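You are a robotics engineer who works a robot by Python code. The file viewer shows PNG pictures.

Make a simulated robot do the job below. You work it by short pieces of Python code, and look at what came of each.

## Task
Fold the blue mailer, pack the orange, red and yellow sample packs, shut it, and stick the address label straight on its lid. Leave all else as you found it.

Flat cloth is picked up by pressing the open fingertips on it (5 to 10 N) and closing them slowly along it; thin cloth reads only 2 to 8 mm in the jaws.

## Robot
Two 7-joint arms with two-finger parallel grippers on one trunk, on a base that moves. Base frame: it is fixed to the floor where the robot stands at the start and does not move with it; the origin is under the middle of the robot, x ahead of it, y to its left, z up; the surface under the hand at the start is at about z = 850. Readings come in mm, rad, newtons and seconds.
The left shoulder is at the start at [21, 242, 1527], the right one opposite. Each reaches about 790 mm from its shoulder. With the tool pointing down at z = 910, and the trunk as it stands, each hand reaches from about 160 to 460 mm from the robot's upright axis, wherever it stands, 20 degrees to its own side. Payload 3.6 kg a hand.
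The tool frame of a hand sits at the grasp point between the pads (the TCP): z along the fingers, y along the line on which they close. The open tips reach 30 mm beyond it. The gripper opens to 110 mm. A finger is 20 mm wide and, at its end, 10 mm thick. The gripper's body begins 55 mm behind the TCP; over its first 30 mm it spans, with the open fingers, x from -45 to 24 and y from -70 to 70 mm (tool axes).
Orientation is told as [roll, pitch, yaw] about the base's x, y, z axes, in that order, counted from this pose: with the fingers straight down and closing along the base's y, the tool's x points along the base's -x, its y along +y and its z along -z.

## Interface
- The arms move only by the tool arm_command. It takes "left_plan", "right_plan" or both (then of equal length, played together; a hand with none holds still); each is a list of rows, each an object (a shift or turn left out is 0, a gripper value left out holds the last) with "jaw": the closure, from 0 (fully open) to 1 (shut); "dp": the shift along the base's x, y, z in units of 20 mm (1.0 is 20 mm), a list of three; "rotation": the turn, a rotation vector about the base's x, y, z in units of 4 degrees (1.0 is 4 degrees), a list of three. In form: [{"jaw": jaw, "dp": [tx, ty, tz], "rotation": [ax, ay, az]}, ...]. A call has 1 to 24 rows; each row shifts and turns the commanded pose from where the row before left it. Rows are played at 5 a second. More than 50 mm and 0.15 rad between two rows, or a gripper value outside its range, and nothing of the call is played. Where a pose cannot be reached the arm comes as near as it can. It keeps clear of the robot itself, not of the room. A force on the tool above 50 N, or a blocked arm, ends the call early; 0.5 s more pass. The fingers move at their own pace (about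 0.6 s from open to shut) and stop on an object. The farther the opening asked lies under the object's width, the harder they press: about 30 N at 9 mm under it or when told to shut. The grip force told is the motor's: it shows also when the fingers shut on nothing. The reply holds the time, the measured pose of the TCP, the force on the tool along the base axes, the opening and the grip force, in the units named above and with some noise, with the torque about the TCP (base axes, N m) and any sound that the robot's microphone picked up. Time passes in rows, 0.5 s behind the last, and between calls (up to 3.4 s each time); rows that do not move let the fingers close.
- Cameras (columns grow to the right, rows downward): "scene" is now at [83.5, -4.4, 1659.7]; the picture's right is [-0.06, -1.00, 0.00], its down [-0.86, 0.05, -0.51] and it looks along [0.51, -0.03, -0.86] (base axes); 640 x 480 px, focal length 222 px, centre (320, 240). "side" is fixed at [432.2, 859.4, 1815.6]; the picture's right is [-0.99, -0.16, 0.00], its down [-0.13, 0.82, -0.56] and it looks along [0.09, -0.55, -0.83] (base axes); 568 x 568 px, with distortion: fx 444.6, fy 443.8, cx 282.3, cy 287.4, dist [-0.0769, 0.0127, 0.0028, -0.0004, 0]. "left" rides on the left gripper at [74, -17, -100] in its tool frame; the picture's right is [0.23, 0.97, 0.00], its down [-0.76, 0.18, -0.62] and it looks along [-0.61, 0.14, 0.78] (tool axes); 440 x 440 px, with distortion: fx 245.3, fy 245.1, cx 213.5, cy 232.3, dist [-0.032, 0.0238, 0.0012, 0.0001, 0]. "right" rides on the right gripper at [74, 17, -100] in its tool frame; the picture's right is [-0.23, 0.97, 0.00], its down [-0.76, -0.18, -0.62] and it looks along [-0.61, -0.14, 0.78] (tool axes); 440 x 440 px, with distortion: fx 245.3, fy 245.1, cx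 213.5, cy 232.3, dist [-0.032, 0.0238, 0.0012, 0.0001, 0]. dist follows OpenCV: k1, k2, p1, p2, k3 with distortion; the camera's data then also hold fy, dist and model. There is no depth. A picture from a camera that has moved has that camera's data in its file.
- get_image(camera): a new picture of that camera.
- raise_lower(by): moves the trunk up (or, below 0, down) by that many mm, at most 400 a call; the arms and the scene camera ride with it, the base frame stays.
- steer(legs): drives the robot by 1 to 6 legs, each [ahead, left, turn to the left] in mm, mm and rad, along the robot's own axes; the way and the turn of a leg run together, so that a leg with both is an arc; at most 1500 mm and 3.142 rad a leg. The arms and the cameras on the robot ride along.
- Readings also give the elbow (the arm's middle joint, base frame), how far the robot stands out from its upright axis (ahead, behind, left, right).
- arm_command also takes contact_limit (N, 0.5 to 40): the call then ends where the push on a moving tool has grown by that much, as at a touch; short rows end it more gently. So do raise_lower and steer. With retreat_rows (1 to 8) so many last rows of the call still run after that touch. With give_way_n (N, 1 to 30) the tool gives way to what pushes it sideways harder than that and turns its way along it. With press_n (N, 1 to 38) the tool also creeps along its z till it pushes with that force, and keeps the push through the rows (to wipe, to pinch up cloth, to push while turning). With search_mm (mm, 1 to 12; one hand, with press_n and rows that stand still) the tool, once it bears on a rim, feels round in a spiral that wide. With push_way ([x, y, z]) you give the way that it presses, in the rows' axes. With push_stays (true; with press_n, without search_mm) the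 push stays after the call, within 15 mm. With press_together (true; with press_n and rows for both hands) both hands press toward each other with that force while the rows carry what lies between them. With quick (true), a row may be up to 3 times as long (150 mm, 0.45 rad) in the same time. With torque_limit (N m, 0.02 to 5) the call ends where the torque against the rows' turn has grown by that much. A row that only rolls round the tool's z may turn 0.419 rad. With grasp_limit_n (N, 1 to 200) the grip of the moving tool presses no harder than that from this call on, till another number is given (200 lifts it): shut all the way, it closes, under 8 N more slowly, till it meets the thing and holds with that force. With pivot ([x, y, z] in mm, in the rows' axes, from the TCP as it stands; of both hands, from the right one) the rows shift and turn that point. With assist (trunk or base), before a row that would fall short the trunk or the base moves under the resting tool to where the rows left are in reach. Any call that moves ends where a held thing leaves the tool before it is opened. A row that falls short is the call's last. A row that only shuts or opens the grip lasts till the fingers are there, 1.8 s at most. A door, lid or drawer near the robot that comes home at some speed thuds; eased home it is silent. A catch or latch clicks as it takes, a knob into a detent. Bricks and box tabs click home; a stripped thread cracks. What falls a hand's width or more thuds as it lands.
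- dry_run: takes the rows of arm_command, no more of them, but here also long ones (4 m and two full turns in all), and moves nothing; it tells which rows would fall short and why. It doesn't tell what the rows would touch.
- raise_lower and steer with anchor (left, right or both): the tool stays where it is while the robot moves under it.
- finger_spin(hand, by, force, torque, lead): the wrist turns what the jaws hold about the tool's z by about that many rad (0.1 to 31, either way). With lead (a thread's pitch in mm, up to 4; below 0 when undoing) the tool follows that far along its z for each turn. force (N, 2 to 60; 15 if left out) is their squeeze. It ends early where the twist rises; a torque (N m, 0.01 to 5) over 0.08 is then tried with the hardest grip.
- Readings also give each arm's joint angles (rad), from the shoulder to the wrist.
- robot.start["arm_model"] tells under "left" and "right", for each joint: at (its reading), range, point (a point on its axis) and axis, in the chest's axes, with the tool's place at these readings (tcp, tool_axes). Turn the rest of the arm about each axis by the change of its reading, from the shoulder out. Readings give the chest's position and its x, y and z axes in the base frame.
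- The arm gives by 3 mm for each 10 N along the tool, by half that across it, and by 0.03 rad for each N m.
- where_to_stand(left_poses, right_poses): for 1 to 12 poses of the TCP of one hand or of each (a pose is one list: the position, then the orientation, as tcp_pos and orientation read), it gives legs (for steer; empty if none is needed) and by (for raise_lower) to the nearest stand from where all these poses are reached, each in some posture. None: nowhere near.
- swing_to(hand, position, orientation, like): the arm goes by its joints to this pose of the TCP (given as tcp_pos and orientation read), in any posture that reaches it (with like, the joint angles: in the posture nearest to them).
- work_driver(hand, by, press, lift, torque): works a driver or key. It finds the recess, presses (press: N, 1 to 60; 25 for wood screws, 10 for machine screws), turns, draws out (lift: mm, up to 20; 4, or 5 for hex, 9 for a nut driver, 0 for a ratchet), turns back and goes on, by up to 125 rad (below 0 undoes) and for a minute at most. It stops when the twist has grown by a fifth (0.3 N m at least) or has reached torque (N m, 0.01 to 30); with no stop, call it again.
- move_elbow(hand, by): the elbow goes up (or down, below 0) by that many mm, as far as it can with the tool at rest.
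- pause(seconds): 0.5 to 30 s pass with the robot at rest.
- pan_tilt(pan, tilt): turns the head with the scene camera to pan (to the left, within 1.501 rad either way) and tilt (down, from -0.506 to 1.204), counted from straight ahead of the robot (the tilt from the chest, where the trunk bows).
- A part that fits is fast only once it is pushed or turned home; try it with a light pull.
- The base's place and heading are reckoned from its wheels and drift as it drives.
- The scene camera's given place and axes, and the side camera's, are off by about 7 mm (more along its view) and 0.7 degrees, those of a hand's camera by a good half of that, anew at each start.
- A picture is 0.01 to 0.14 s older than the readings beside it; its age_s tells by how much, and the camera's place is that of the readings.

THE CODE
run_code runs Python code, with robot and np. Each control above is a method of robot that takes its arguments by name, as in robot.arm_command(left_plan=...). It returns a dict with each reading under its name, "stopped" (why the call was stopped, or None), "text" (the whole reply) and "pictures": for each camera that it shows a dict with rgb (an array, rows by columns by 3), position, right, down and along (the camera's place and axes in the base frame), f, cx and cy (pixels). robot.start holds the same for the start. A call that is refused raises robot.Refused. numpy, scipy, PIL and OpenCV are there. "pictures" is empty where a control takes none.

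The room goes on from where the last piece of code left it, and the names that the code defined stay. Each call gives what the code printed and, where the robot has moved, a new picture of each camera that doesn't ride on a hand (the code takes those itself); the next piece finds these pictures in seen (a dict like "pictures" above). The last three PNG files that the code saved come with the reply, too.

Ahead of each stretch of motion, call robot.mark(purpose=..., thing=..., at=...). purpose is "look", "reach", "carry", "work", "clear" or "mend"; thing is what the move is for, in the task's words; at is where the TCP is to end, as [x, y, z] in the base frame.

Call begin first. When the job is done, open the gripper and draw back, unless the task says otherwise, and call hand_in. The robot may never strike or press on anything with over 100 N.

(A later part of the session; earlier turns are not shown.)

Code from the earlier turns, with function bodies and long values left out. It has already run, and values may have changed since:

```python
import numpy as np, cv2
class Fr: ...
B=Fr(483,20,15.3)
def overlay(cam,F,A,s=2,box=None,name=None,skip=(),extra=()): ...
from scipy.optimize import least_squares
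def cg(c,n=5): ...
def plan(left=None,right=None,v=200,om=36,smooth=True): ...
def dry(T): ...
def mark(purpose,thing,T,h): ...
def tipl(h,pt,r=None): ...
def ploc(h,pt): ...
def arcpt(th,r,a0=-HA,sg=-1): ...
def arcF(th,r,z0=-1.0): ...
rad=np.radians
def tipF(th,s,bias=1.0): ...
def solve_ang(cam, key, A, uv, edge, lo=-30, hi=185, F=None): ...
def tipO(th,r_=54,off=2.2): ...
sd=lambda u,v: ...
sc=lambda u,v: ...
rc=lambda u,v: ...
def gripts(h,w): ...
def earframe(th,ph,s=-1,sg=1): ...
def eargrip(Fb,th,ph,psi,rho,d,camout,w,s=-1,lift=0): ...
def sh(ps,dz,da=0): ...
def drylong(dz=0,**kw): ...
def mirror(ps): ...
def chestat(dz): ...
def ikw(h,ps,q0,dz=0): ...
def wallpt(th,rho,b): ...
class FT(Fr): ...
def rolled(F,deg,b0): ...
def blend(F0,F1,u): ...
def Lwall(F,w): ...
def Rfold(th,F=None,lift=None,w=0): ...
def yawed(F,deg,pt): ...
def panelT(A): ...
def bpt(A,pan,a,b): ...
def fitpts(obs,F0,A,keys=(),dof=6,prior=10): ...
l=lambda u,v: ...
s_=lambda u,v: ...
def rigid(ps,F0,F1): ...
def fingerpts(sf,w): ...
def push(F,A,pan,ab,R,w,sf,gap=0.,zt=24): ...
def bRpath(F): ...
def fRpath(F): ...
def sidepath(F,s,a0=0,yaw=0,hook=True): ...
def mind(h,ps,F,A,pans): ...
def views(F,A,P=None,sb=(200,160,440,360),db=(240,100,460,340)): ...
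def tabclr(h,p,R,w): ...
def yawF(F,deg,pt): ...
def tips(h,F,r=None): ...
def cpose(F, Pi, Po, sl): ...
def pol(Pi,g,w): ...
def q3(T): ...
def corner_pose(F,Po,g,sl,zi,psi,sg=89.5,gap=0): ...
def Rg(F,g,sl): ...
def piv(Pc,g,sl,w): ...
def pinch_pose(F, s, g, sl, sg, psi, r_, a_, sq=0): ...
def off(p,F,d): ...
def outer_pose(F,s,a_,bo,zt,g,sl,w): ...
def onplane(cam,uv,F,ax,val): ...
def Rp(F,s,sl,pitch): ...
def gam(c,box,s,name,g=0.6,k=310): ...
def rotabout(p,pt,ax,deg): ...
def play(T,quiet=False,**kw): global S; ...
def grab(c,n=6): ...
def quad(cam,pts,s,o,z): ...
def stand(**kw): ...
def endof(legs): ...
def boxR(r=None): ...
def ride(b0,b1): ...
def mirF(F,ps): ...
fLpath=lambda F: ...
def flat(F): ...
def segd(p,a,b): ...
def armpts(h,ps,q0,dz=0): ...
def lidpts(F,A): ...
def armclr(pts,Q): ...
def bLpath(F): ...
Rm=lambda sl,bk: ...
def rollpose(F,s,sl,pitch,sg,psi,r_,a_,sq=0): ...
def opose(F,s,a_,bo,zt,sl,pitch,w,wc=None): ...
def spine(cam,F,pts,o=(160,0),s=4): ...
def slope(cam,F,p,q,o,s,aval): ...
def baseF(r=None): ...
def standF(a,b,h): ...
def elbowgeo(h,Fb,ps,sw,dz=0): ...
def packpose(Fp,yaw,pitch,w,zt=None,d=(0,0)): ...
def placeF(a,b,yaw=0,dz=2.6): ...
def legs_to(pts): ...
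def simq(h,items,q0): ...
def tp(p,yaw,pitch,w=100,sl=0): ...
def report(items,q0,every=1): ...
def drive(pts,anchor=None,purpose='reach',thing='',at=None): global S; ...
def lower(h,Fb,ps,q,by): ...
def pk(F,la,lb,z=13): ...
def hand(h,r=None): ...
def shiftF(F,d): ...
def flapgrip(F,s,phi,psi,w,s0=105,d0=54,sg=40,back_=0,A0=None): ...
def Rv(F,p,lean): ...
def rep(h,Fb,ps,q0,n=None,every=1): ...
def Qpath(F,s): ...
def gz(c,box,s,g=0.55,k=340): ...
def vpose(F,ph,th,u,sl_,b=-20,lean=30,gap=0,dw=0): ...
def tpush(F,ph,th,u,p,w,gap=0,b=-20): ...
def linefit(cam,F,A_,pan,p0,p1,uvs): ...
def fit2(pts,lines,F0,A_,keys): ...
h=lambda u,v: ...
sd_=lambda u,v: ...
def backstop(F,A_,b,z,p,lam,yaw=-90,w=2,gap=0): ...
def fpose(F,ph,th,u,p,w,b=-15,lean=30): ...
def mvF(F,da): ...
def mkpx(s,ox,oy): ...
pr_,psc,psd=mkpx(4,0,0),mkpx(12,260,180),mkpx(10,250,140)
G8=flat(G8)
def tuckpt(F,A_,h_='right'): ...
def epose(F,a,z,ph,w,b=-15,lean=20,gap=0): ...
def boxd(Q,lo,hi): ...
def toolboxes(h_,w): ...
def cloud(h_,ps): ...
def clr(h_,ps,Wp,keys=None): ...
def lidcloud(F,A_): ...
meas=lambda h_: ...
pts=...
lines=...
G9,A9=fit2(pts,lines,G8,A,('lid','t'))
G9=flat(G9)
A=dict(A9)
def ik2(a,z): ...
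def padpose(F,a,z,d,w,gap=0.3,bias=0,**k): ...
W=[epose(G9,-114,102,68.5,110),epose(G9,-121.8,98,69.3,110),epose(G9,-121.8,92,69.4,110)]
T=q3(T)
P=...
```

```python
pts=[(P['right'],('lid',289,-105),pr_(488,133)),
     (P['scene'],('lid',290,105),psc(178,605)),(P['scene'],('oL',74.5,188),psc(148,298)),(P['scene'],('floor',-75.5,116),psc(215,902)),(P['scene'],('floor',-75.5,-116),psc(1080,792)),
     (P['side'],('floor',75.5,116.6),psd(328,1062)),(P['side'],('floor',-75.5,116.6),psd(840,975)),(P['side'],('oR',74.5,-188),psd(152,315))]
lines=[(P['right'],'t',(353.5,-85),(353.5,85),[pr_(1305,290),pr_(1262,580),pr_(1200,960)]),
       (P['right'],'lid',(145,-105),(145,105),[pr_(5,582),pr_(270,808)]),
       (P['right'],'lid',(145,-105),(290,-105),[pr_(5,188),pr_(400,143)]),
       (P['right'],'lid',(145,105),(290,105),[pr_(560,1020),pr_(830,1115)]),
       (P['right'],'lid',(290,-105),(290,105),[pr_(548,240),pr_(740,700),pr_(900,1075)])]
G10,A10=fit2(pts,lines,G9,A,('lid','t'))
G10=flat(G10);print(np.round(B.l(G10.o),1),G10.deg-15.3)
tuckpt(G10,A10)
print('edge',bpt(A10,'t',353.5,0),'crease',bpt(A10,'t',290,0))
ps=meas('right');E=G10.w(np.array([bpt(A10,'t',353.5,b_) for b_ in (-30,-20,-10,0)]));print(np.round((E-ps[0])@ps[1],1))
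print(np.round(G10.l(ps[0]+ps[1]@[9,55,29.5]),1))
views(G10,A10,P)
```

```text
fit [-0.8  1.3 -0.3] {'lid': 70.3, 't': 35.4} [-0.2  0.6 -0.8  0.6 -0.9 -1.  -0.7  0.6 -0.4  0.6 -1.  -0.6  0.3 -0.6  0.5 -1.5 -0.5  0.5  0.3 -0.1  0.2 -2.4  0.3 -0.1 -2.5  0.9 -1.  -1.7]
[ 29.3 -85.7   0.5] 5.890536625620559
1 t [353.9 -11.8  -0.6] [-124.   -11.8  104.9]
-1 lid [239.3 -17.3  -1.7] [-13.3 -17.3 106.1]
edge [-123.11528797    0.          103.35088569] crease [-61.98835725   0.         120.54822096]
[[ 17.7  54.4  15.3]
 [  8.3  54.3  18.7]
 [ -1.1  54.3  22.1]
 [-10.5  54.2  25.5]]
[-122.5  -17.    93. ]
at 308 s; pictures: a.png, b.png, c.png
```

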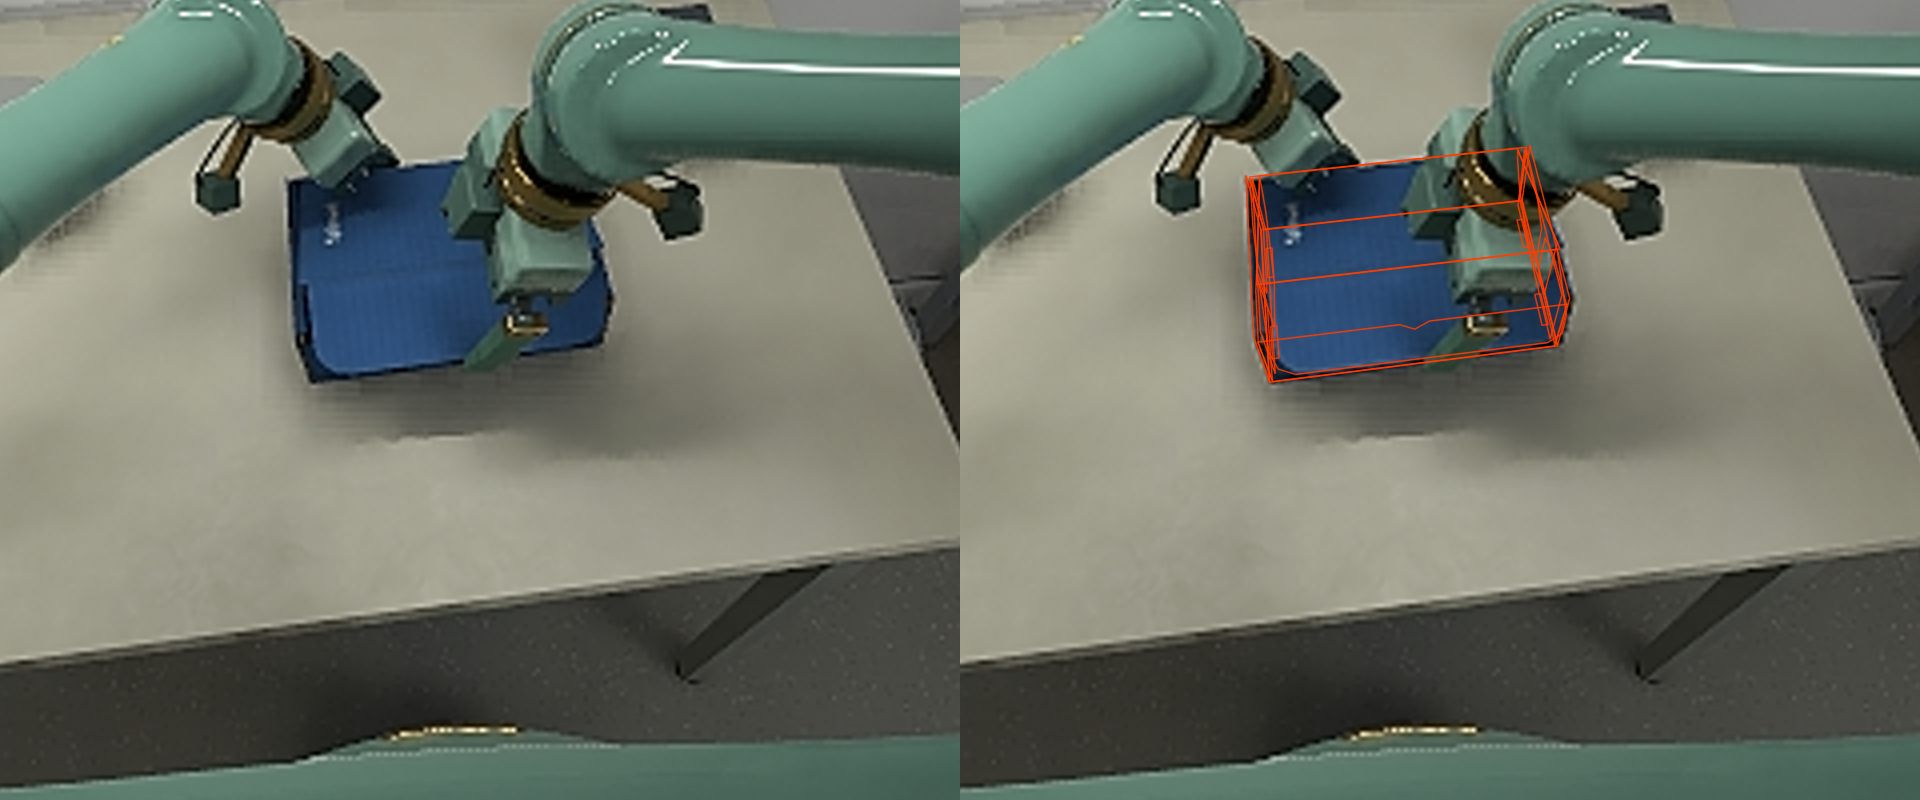

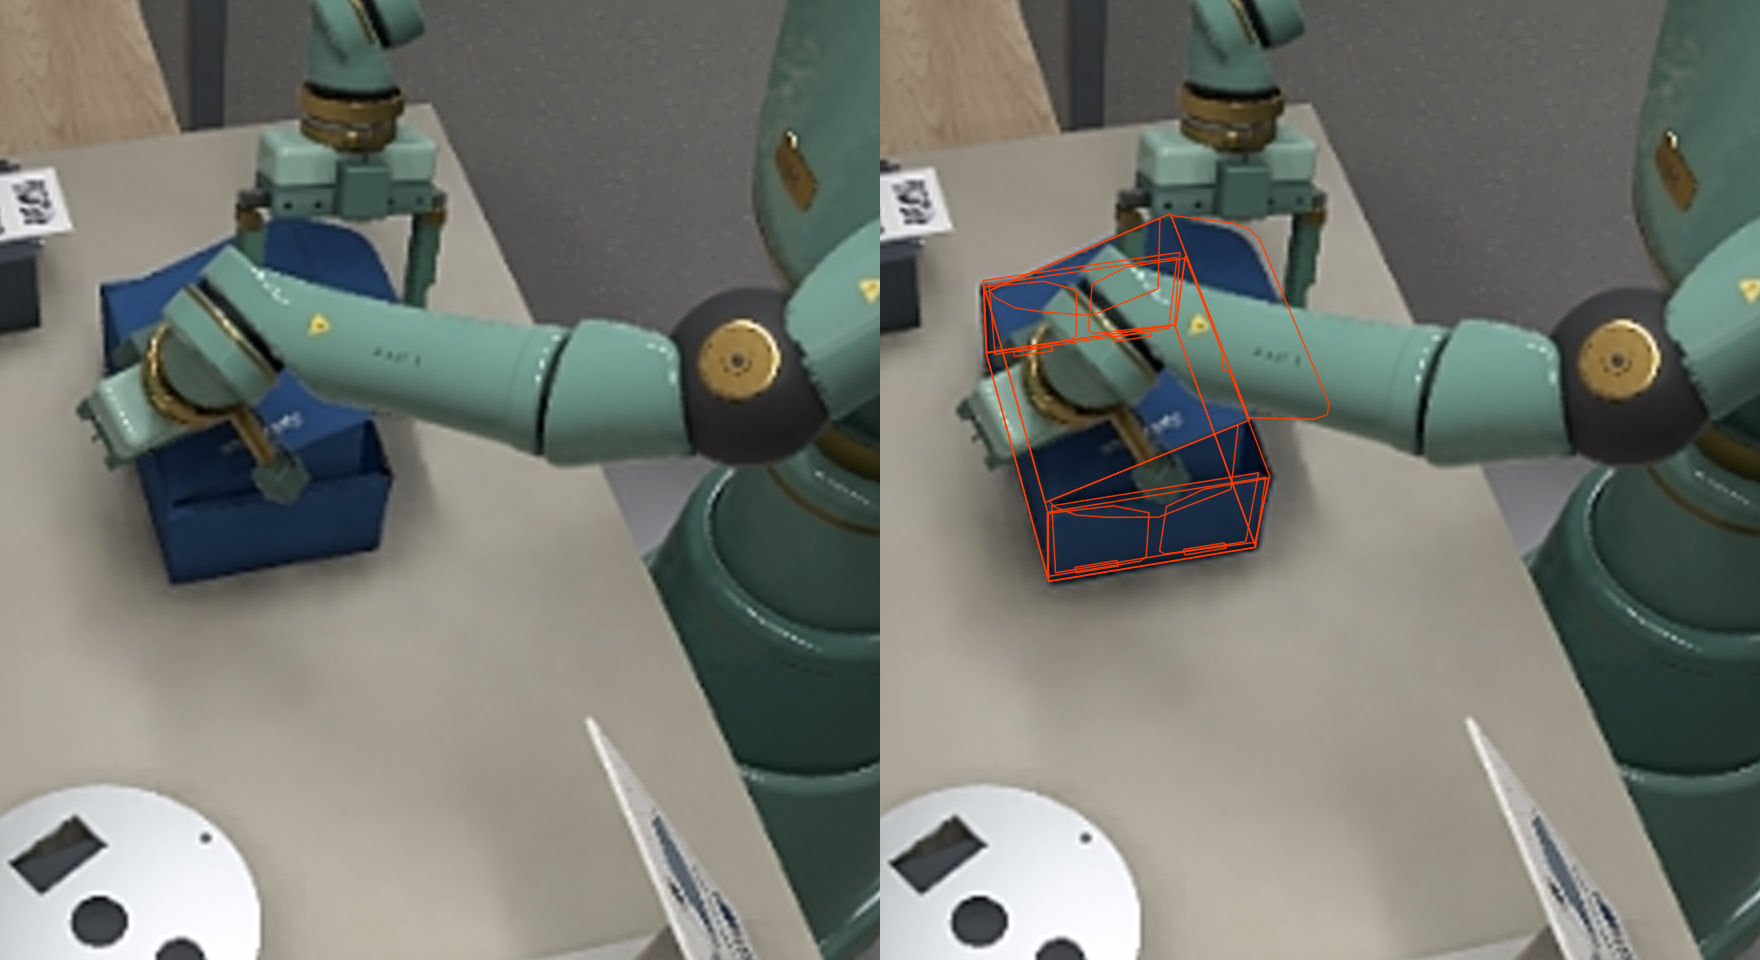

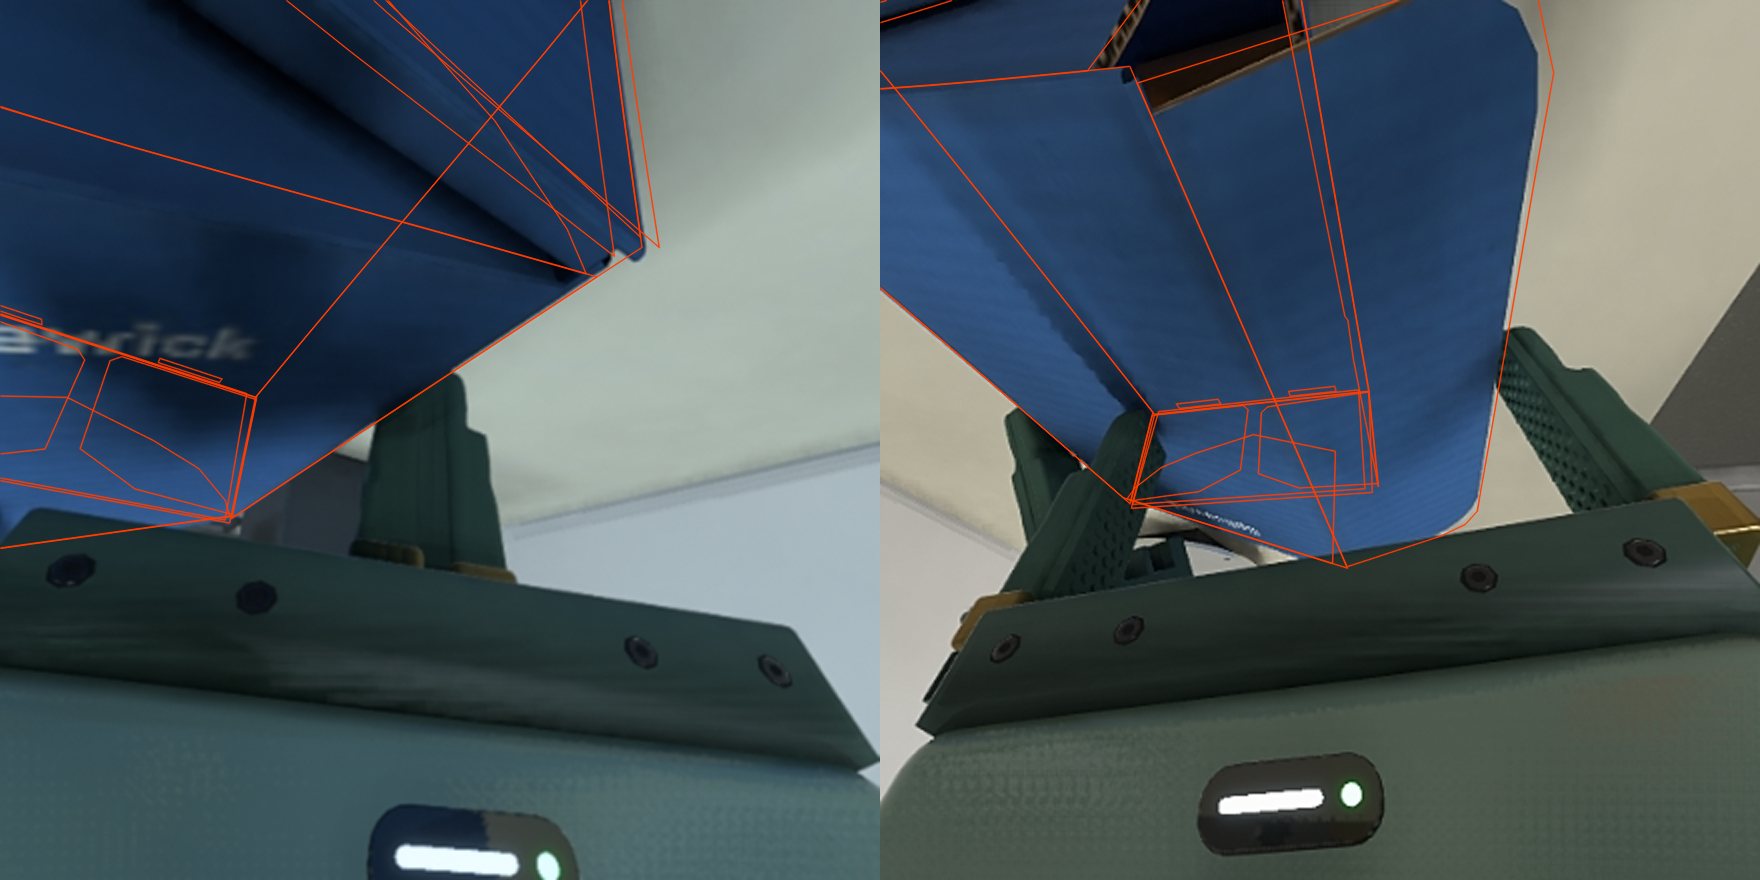

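```python
A=dict(A10);G10=Fr(*((G10.o+G9.o)[:2]/2),(G10.deg+G9.deg)/2,850.5)
W=[padpose(G10,-117,102,11,110,b=-16,bias=0.5),padpose(G10,-107,101,12.5,110,b=-16,bias=1),padpose(G10,-95,98,13,106,b=-16,bias=1.5),padpose(G10,-83,93,12,99.5,b=-16,bias=2),padpose(G10,-69.5,87.5,10.5,92,b=-16,bias=2.5)]
LC=cloud('left',meas('left'))
for ps in W: print(min(clr('right',ps,LC).items(),key=lambda x:x[1]))
T=plan(right=W,v=20,om=14);T=q3(T)
for p_,R_,w_ in T['right']: print(np.round(G10.l(p_+R_@[9,w_/2,29.5]),1),np.round(G10.l(p_+R_@[9,-w_/2,29.5]),1),round(w_,1))
if dry(T):
    mark('work','tuck flap of the blue mailer',T,'right')
    r=play(T,contact_limit=14)
    P={c_:cg(c_) for c_ in ('scene','side','left','right')}
    Ax={**A,'lid':58,'t':102}
    views(G10,Ax,P)
```

```text
edge (-117, 102) ph 67.1 th 47.1 p 8.5 s 89 tip (-115.9,91.1)
edge (-107, 101) ph 63.1 th 61.6 p 10.6 s 80 tip (-105.2,88.7)
edge (-95, 98) ph 60.1 th 76.3 p 13.0 s 73 tip (-92.6,85.3)
edge (-83, 93) ph 58.7 th 89.4 p 15.4 s 67 tip (-80.3,81.4)
edge (-69.5, 87.5) ph 58.4 th 102.8 p 17.2 s 61 tip (-66.9,77.5)
('f-', 22.9)
('f-', 16.7)
('f-', 15.1)
('f-', 15.7)
('f-', 17.2)
[-119.1  -16.    91.7] [-10.1 -15.8 106.4] 110.0
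[-114.5  -16.    91. ] [ -5.8 -16.  107.6] 110.0
[-110.1  -16.    90.1] [ -1.6 -16.  108.3] 110.0
[-105.6  -16.    89.1] [  2.6 -16.  108.9] 110.0
[-101.2  -16.    87.8] [  6.7 -16.  109.3] 110.0
[-96.7 -16.   86.3] [ 10.8 -16.  109.5] 110.0
[-90.  -16.   85.1] [ 12.7 -16.  109.1] 105.5
[-85.5 -16.   82.9] [ 16.7 -16.  109. ] 105.5
[-78.2 -16.   81.4] [ 17.7 -16.  107.8] 99.4
[-74.1 -16.   79.4] [ 21.4 -16.  107.1] 99.4
[-66.4 -16.   78.5] [ 21.6 -16.  105.2] 92.0
[-64.4 -16.   77.5] [ 23.5 -16.  104.7] 92.0
12 rows: every row is in reach
t 310.4 stopped None
left B [108.1 -29.8  83.3] rpy [  4.4 -30.1 -62.4] F [3.  0.8 5.6] M [-0.01  0.02 -0.02] open 0.0 8.0 elb [-193.  189.  315.] q [ 0.96  0.18 -1.09  0.88  1.37 -1.05 -0.28]
right B [   1.9 -107.4  122.2] rpy [-18.  -18.9 102.3] F [-1.3 -0.9  2.5] M [ 0.01 -0.01  0.07] open 93.1 2.0 elb [-173. -423.  369.] q [ 1.18  0.41 -1.62  1.53  1.35 -1.05 -0.22]
  > right joints allow a turn about the tool's z of: [3.316, -2.793]
  > stops so far: 2, the hardest at 51 N
  right meas-cmd [-0.3 -0.4  1.2] [-0.3  0.1  0.2]
at 310 s; pictures: scene, side, a.png, b.png, c.png
```

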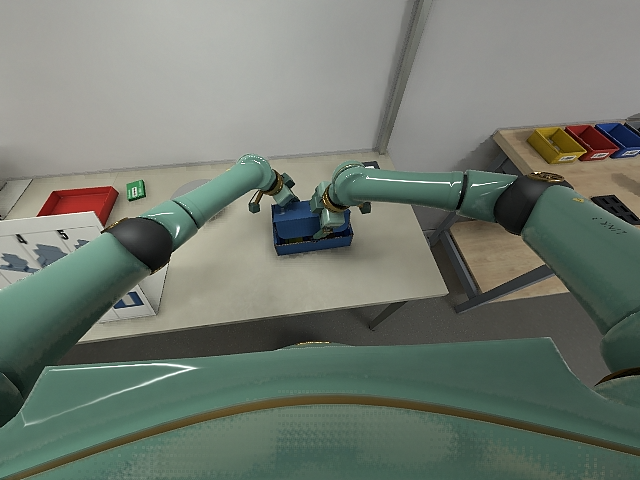

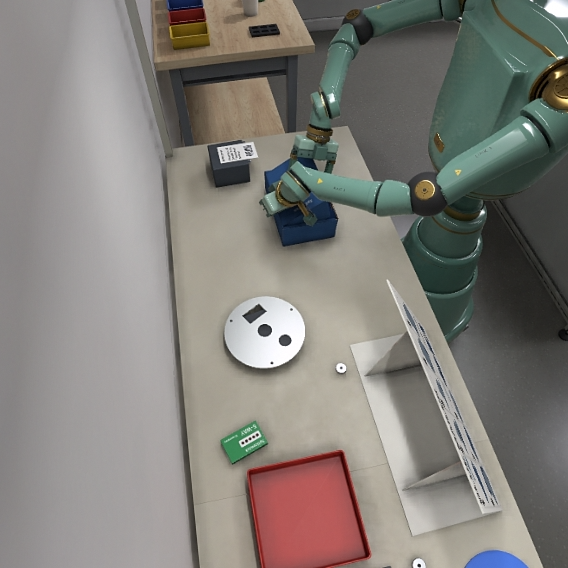

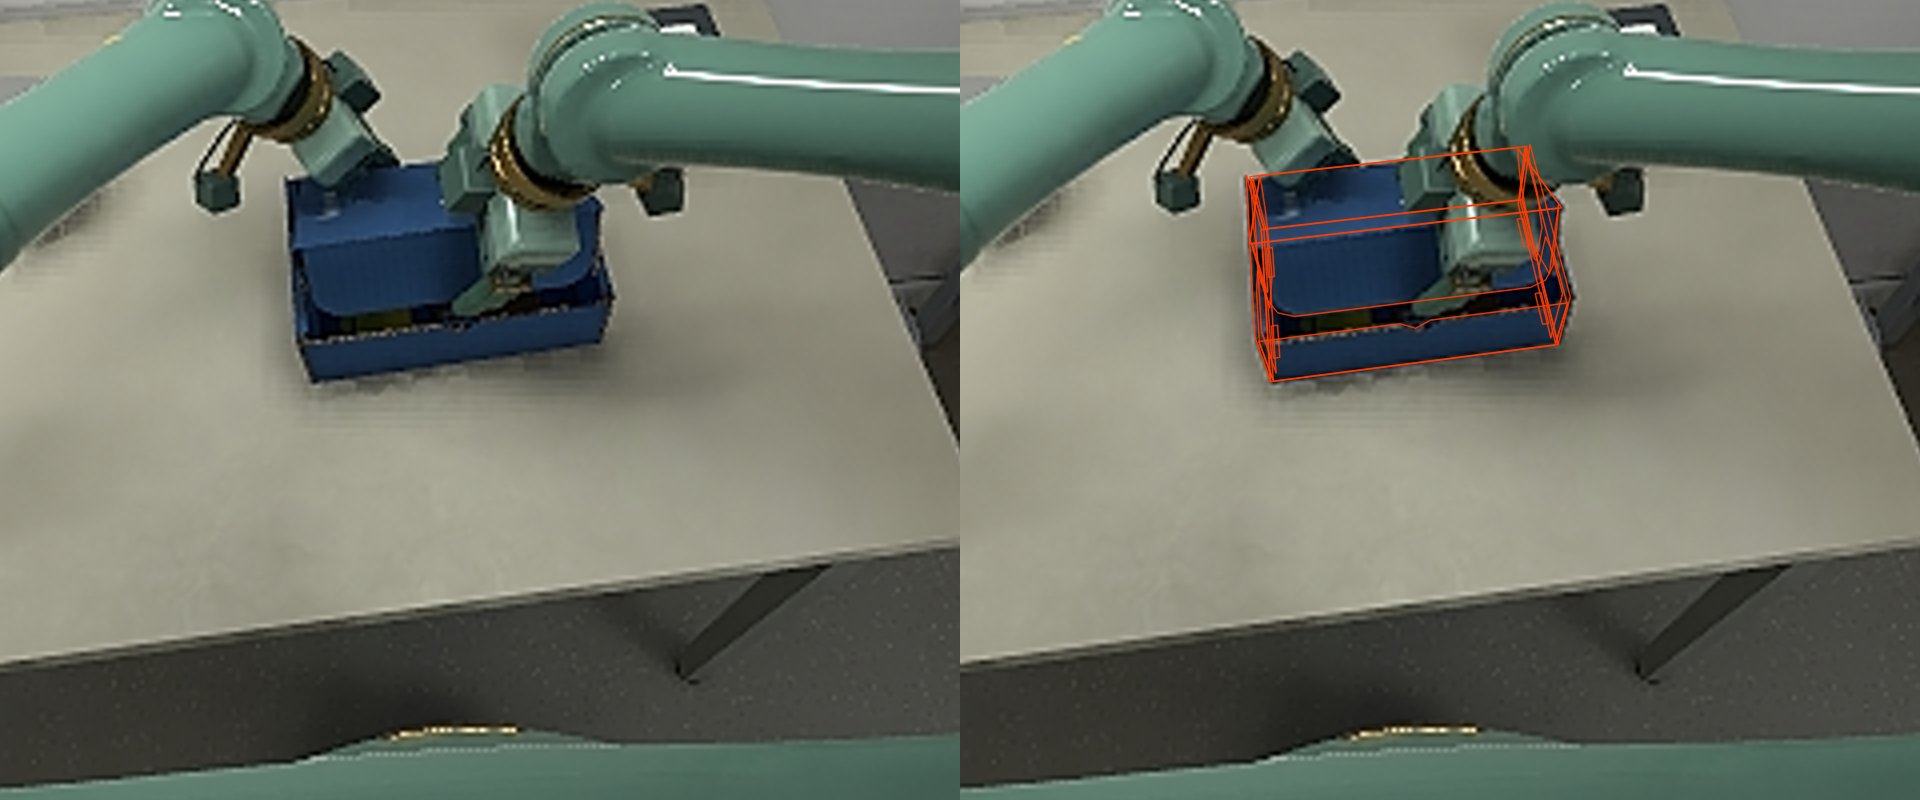

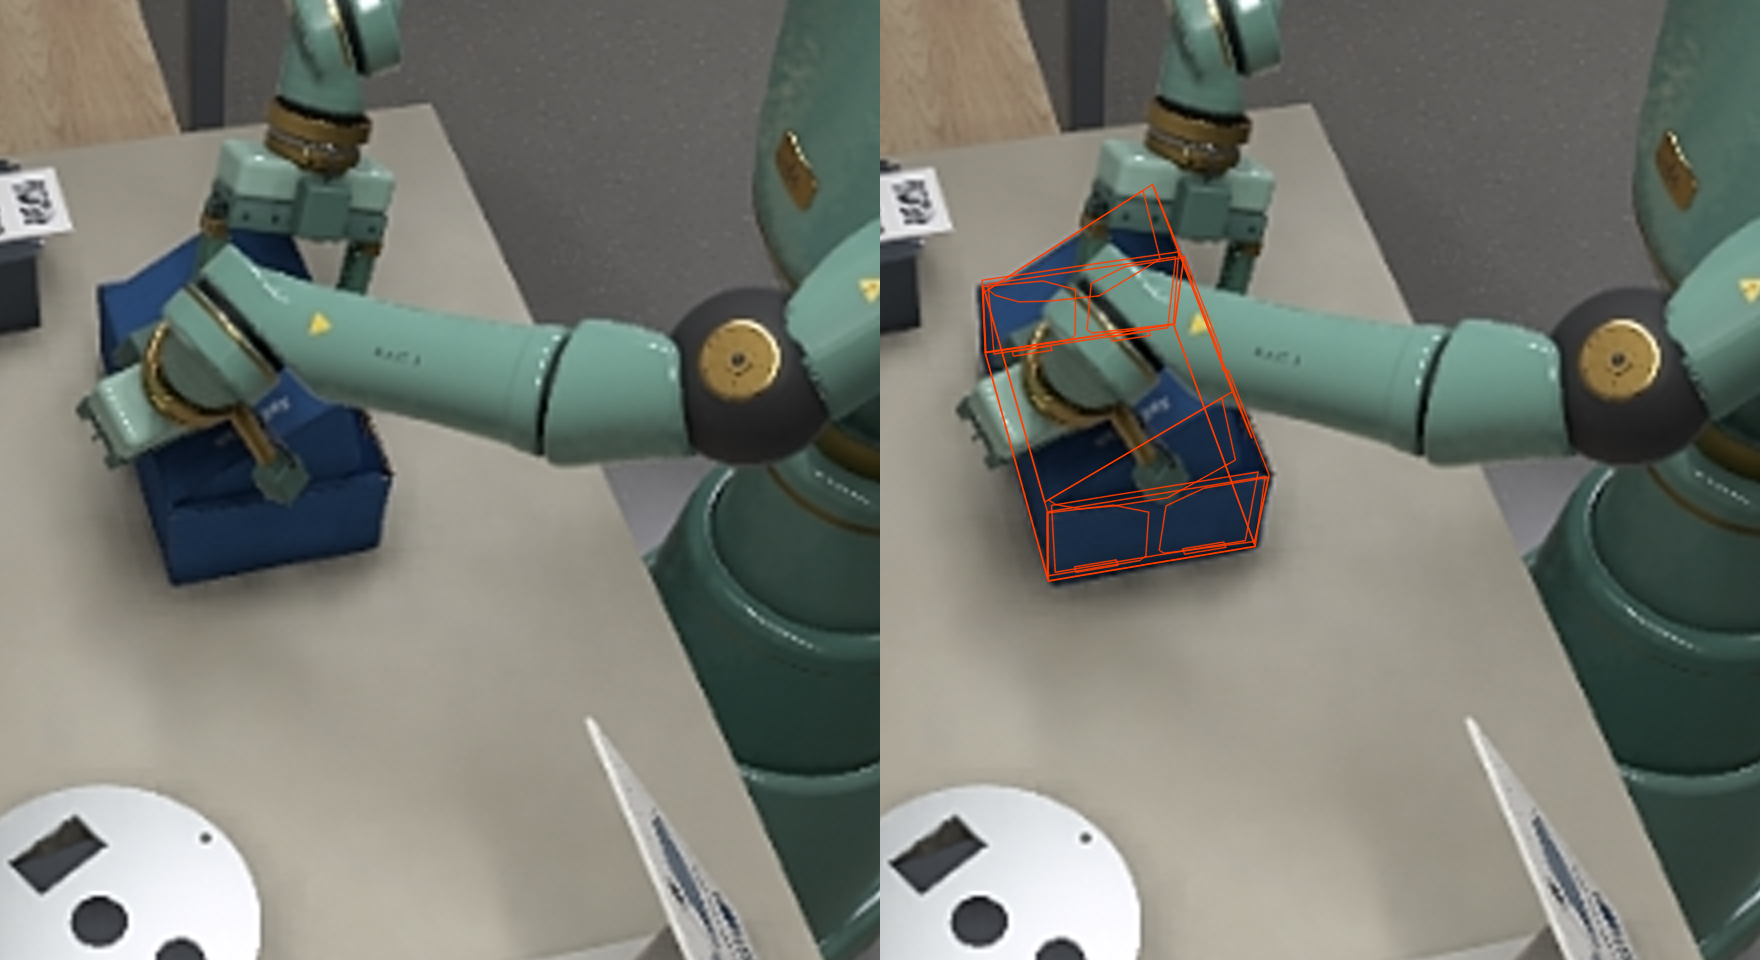

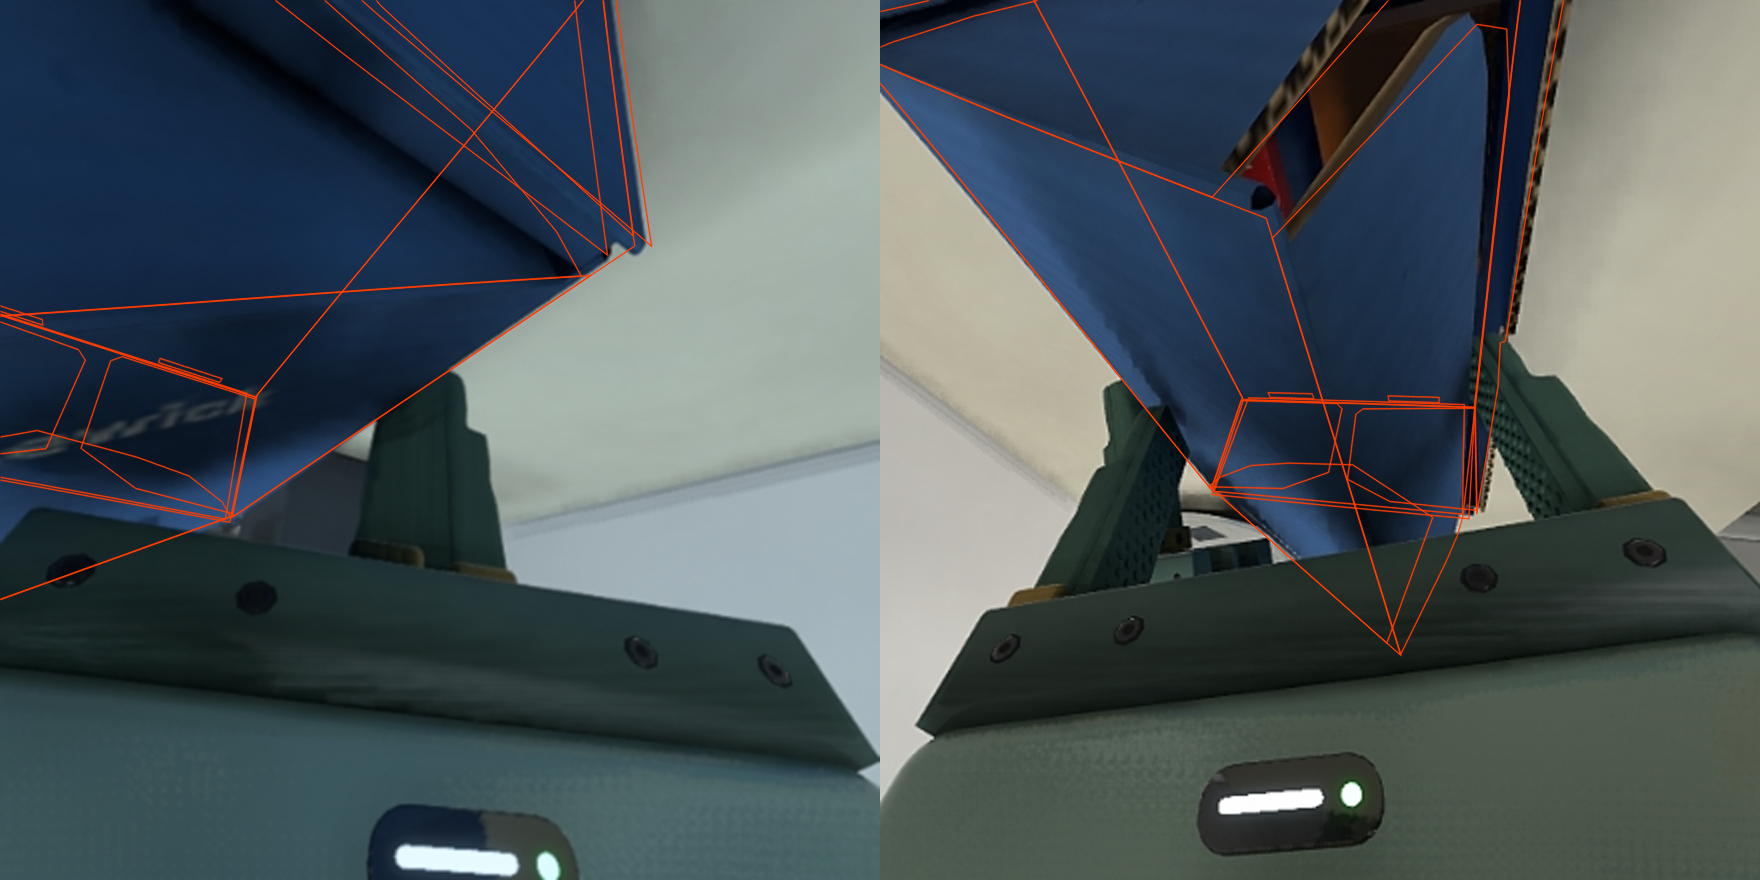

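```python
A.update(lid=59.,t=103.)
W=[]
for a_,z_,ph in [(-65.5,77,63.5),(-67.5,77,68.5),(-70,77,72.5),(-84,79,77.5),(-103,80,85),(-116,78,92.3)]:
    W.append(epose(G10,a_,z_,ph,92,b=-16));print(round(epose.p,1),round(epose.s),min(clr('right',W[-1],LC).items(),key=lambda x:x[1]))
T=plan(right=W,v=24,om=14)
for p_,R_,w_ in T['right']: print(np.round(G10.l(p_+R_@[9,w_/2,29.5]),1),np.round(G10.l(p_+R_@[9,-w_/2,29.5]),1),round(w_,1))
if dry(T):
    mark('work','lid of the blue mailer',T,'right')
    r=play(T,contact_limit=12)
    P={c_:cg(c_) for c_ in ('scene','side','left','right')}
    Ax={**A,'lid':91,'t':88}
    views(G10,Ax,P)
```

```text
13.2 57 ('f-', 19.6)
10.1 56 ('f-', 21.4)
7.9 56 ('body', 19.8)
5.4 69 ('body', 19.3)
0.1 86 ('body', 15.2)
-5.8 99 ('body', 11.1)
[-64.5 -16.   77.2] [ 24.  -16.  102.3] 92.0
[-65.6 -16.   77. ] [ 24.  -16.   97.8] 92.0
[-67.3 -16.   77. ] [ 23.2 -16.   93.5] 92.0
[-70.4 -16.   77.1] [ 20.8 -16.   89.5] 92.0
[-75.  -16.   77.8] [ 16.3 -16.   88.8] 92.0
[-81.2 -16.   78.6] [ 10.3 -16.   88. ] 92.0
[-86.9 -16.   79.5] [  4.8 -16.   86.9] 92.0
[-92.6 -16.   80. ] [ -0.7 -16.   84.9] 92.0
[-98.1 -16.   80.1] [ -6.2 -16.   82.6] 92.0
[-103.4  -16.    80. ] [-11.4 -16.   80. ] 92.0
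[-108.7  -16.    79.8] [-16.8 -16.   76.1] 92.0
[-113.6  -16.    78.7] [-21.9 -16.   71.3] 92.0
[-116.  -16.   78.] [-24.5 -16.   68.8] 92.0
13 rows: every row is in reach
t 313.5 stopped None
left B [107.4 -29.4  80.1] rpy [  4.4 -30.1 -62.4] F [ 0.4 -0.6 -0.7] M [ 0.01 -0.05  0.02] open 0.0 8.7 elb [-193.  184.  316.] q [ 0.95  0.18 -1.09  0.88  1.37 -1.05 -0.29]
right B [ -33.1 -111.7  109.2] rpy [  5.3 -20.1  94.3] F [2.9 0.5 5.6] M [ 0.09 -0.44  0.05] open 92.7 1.4 elb [-168. -406.  372.] q [ 1.2   0.34 -1.63  1.36  1.87 -1.26 -0.34]
  > right joints allow a turn about the tool's z of: [4.014, -2.618]
  > stops so far: 2, the hardest at 51 N
  right meas-cmd [ 2.1 -0.8  4.7] [ 0.3 -0.8  0.1]
at 313 s; pictures: scene, side, a.png, b.png, c.png
```

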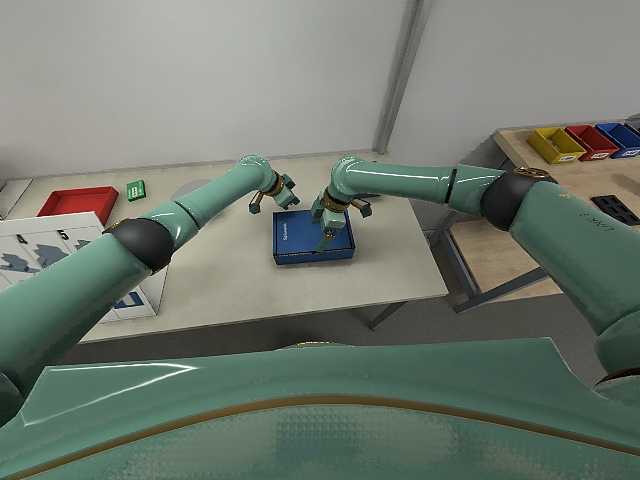

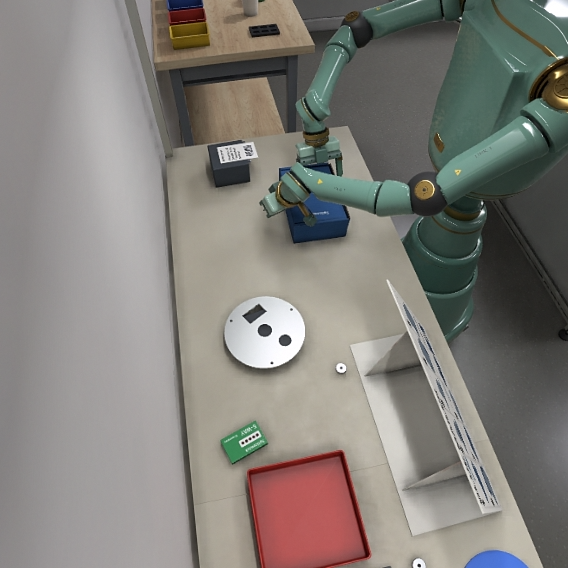

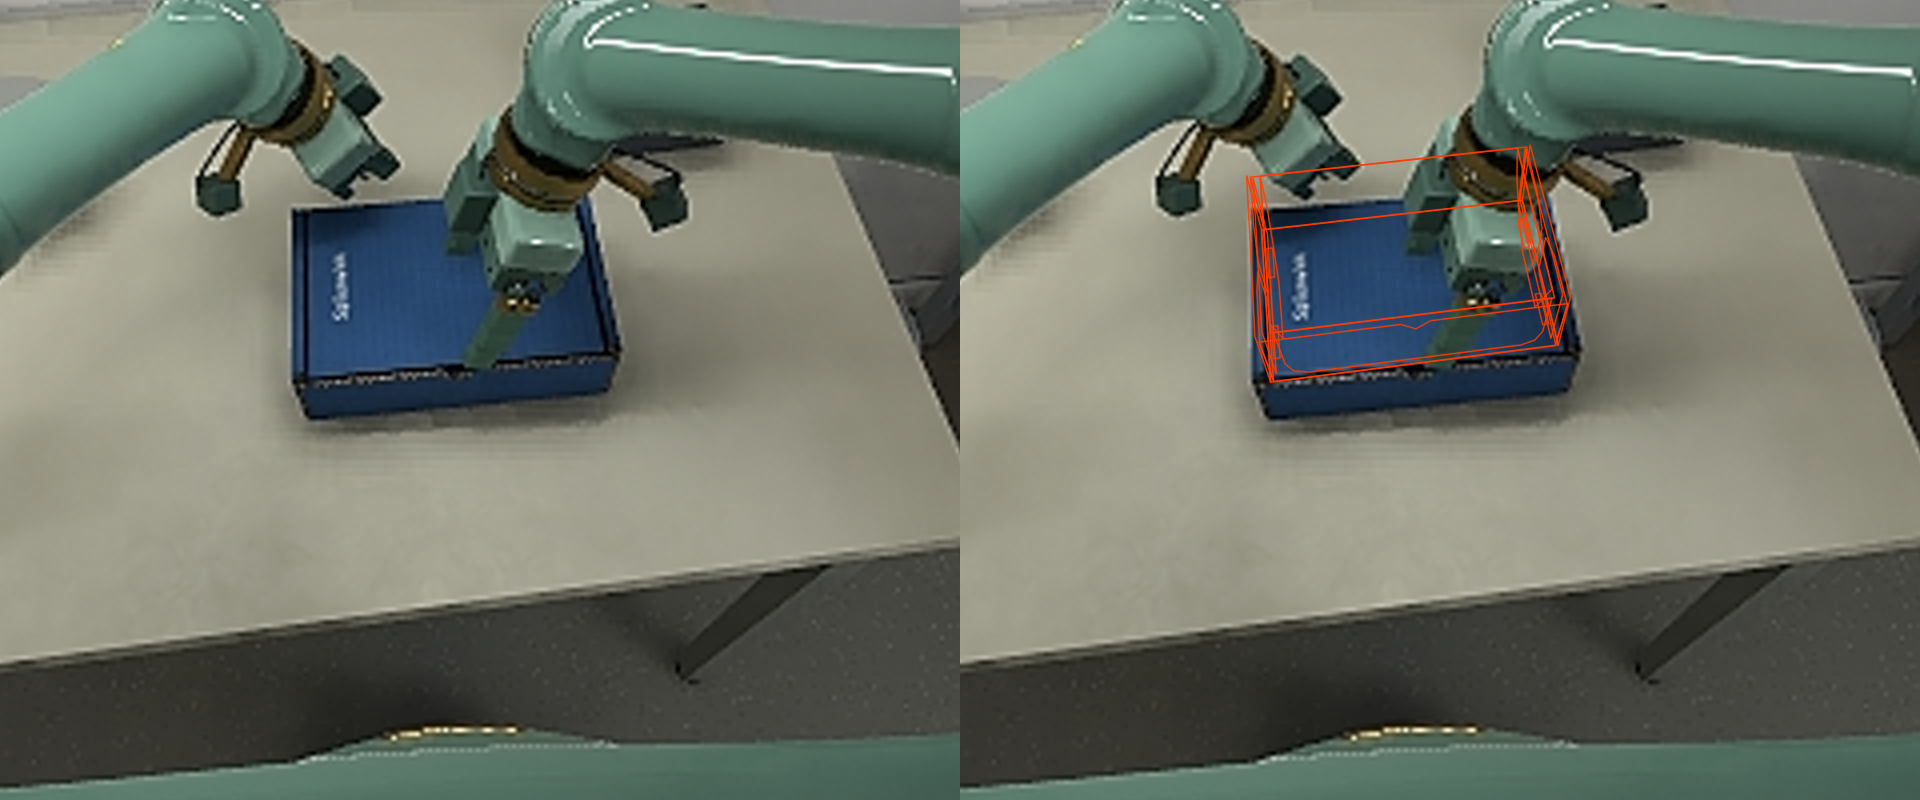

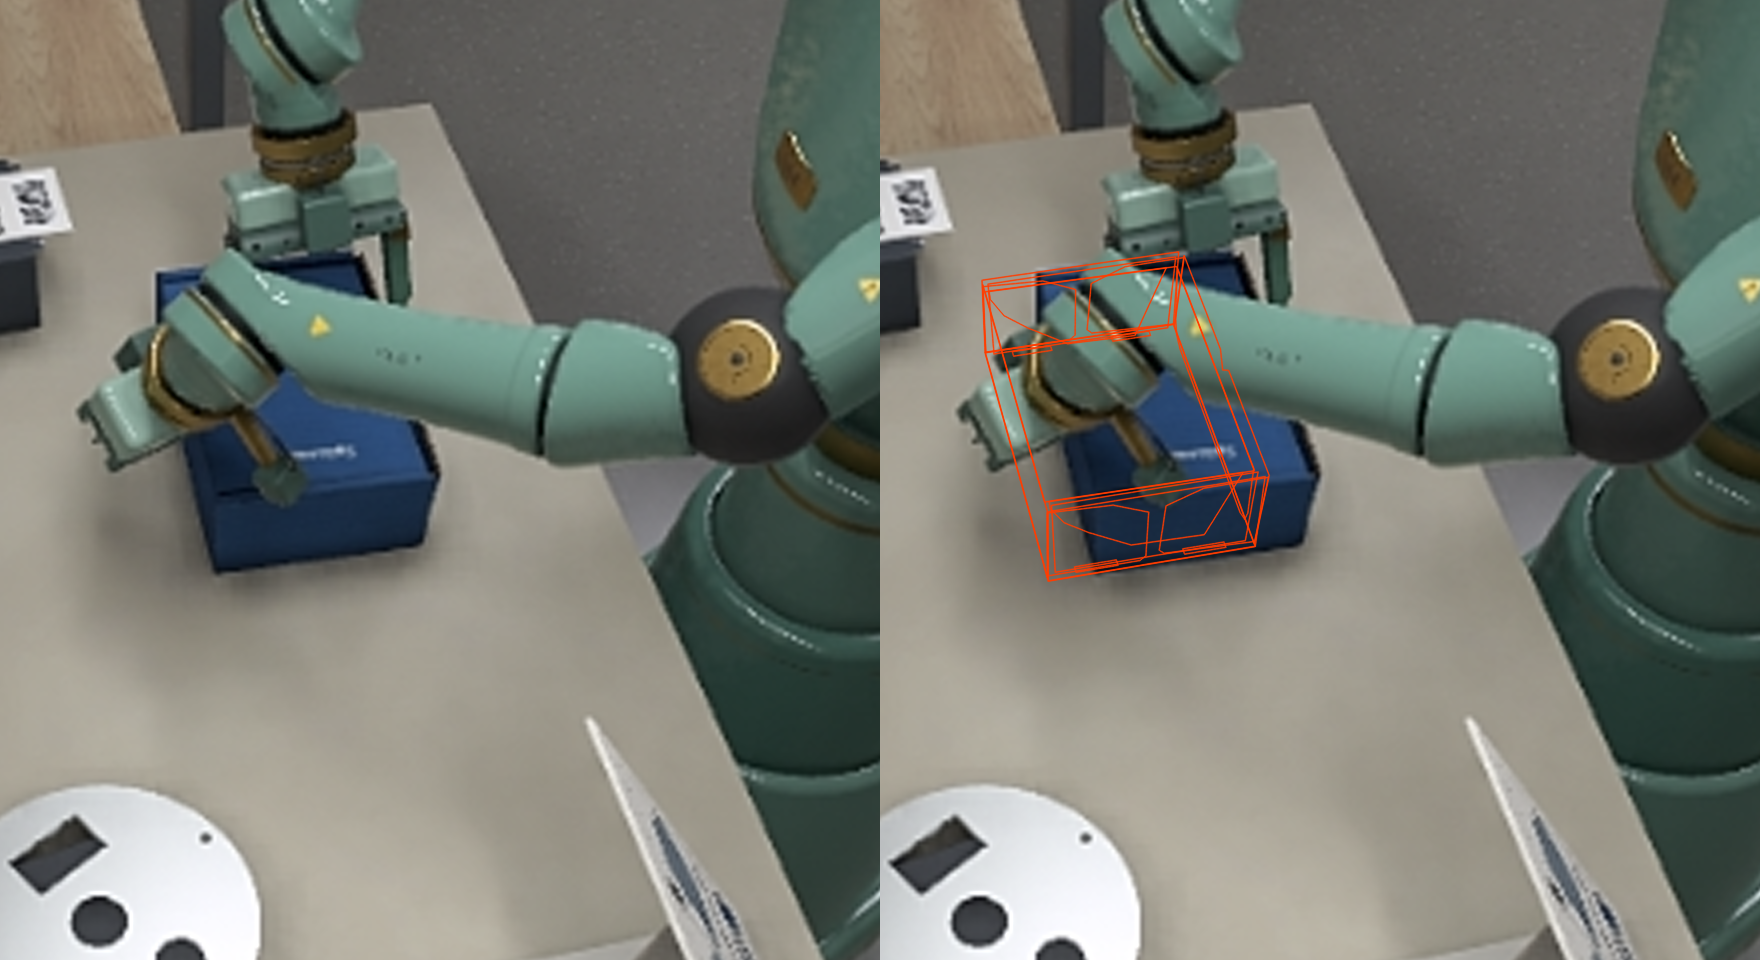

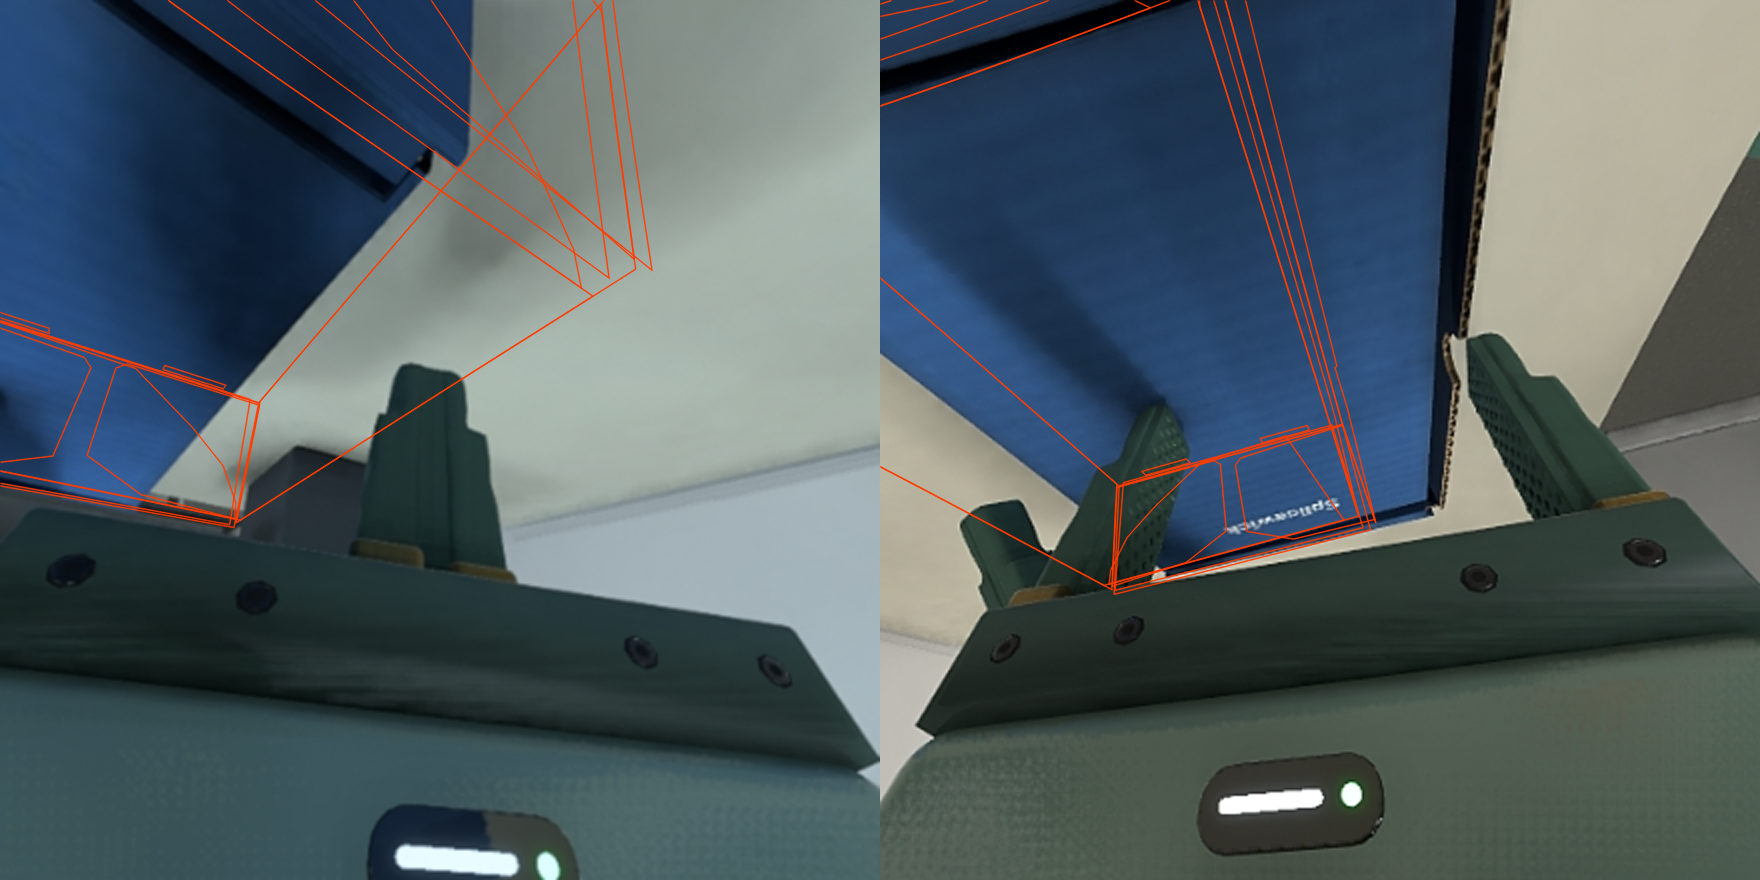

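```python
gam('right',(0,0,440,300),4,'a.png');gam('scene',(260,190,370,280),12,'b.png');gam('side',(250,140,370,260),10,'c.png')
```

```text
at 313 s; pictures: a.png, b.png, c.png
```

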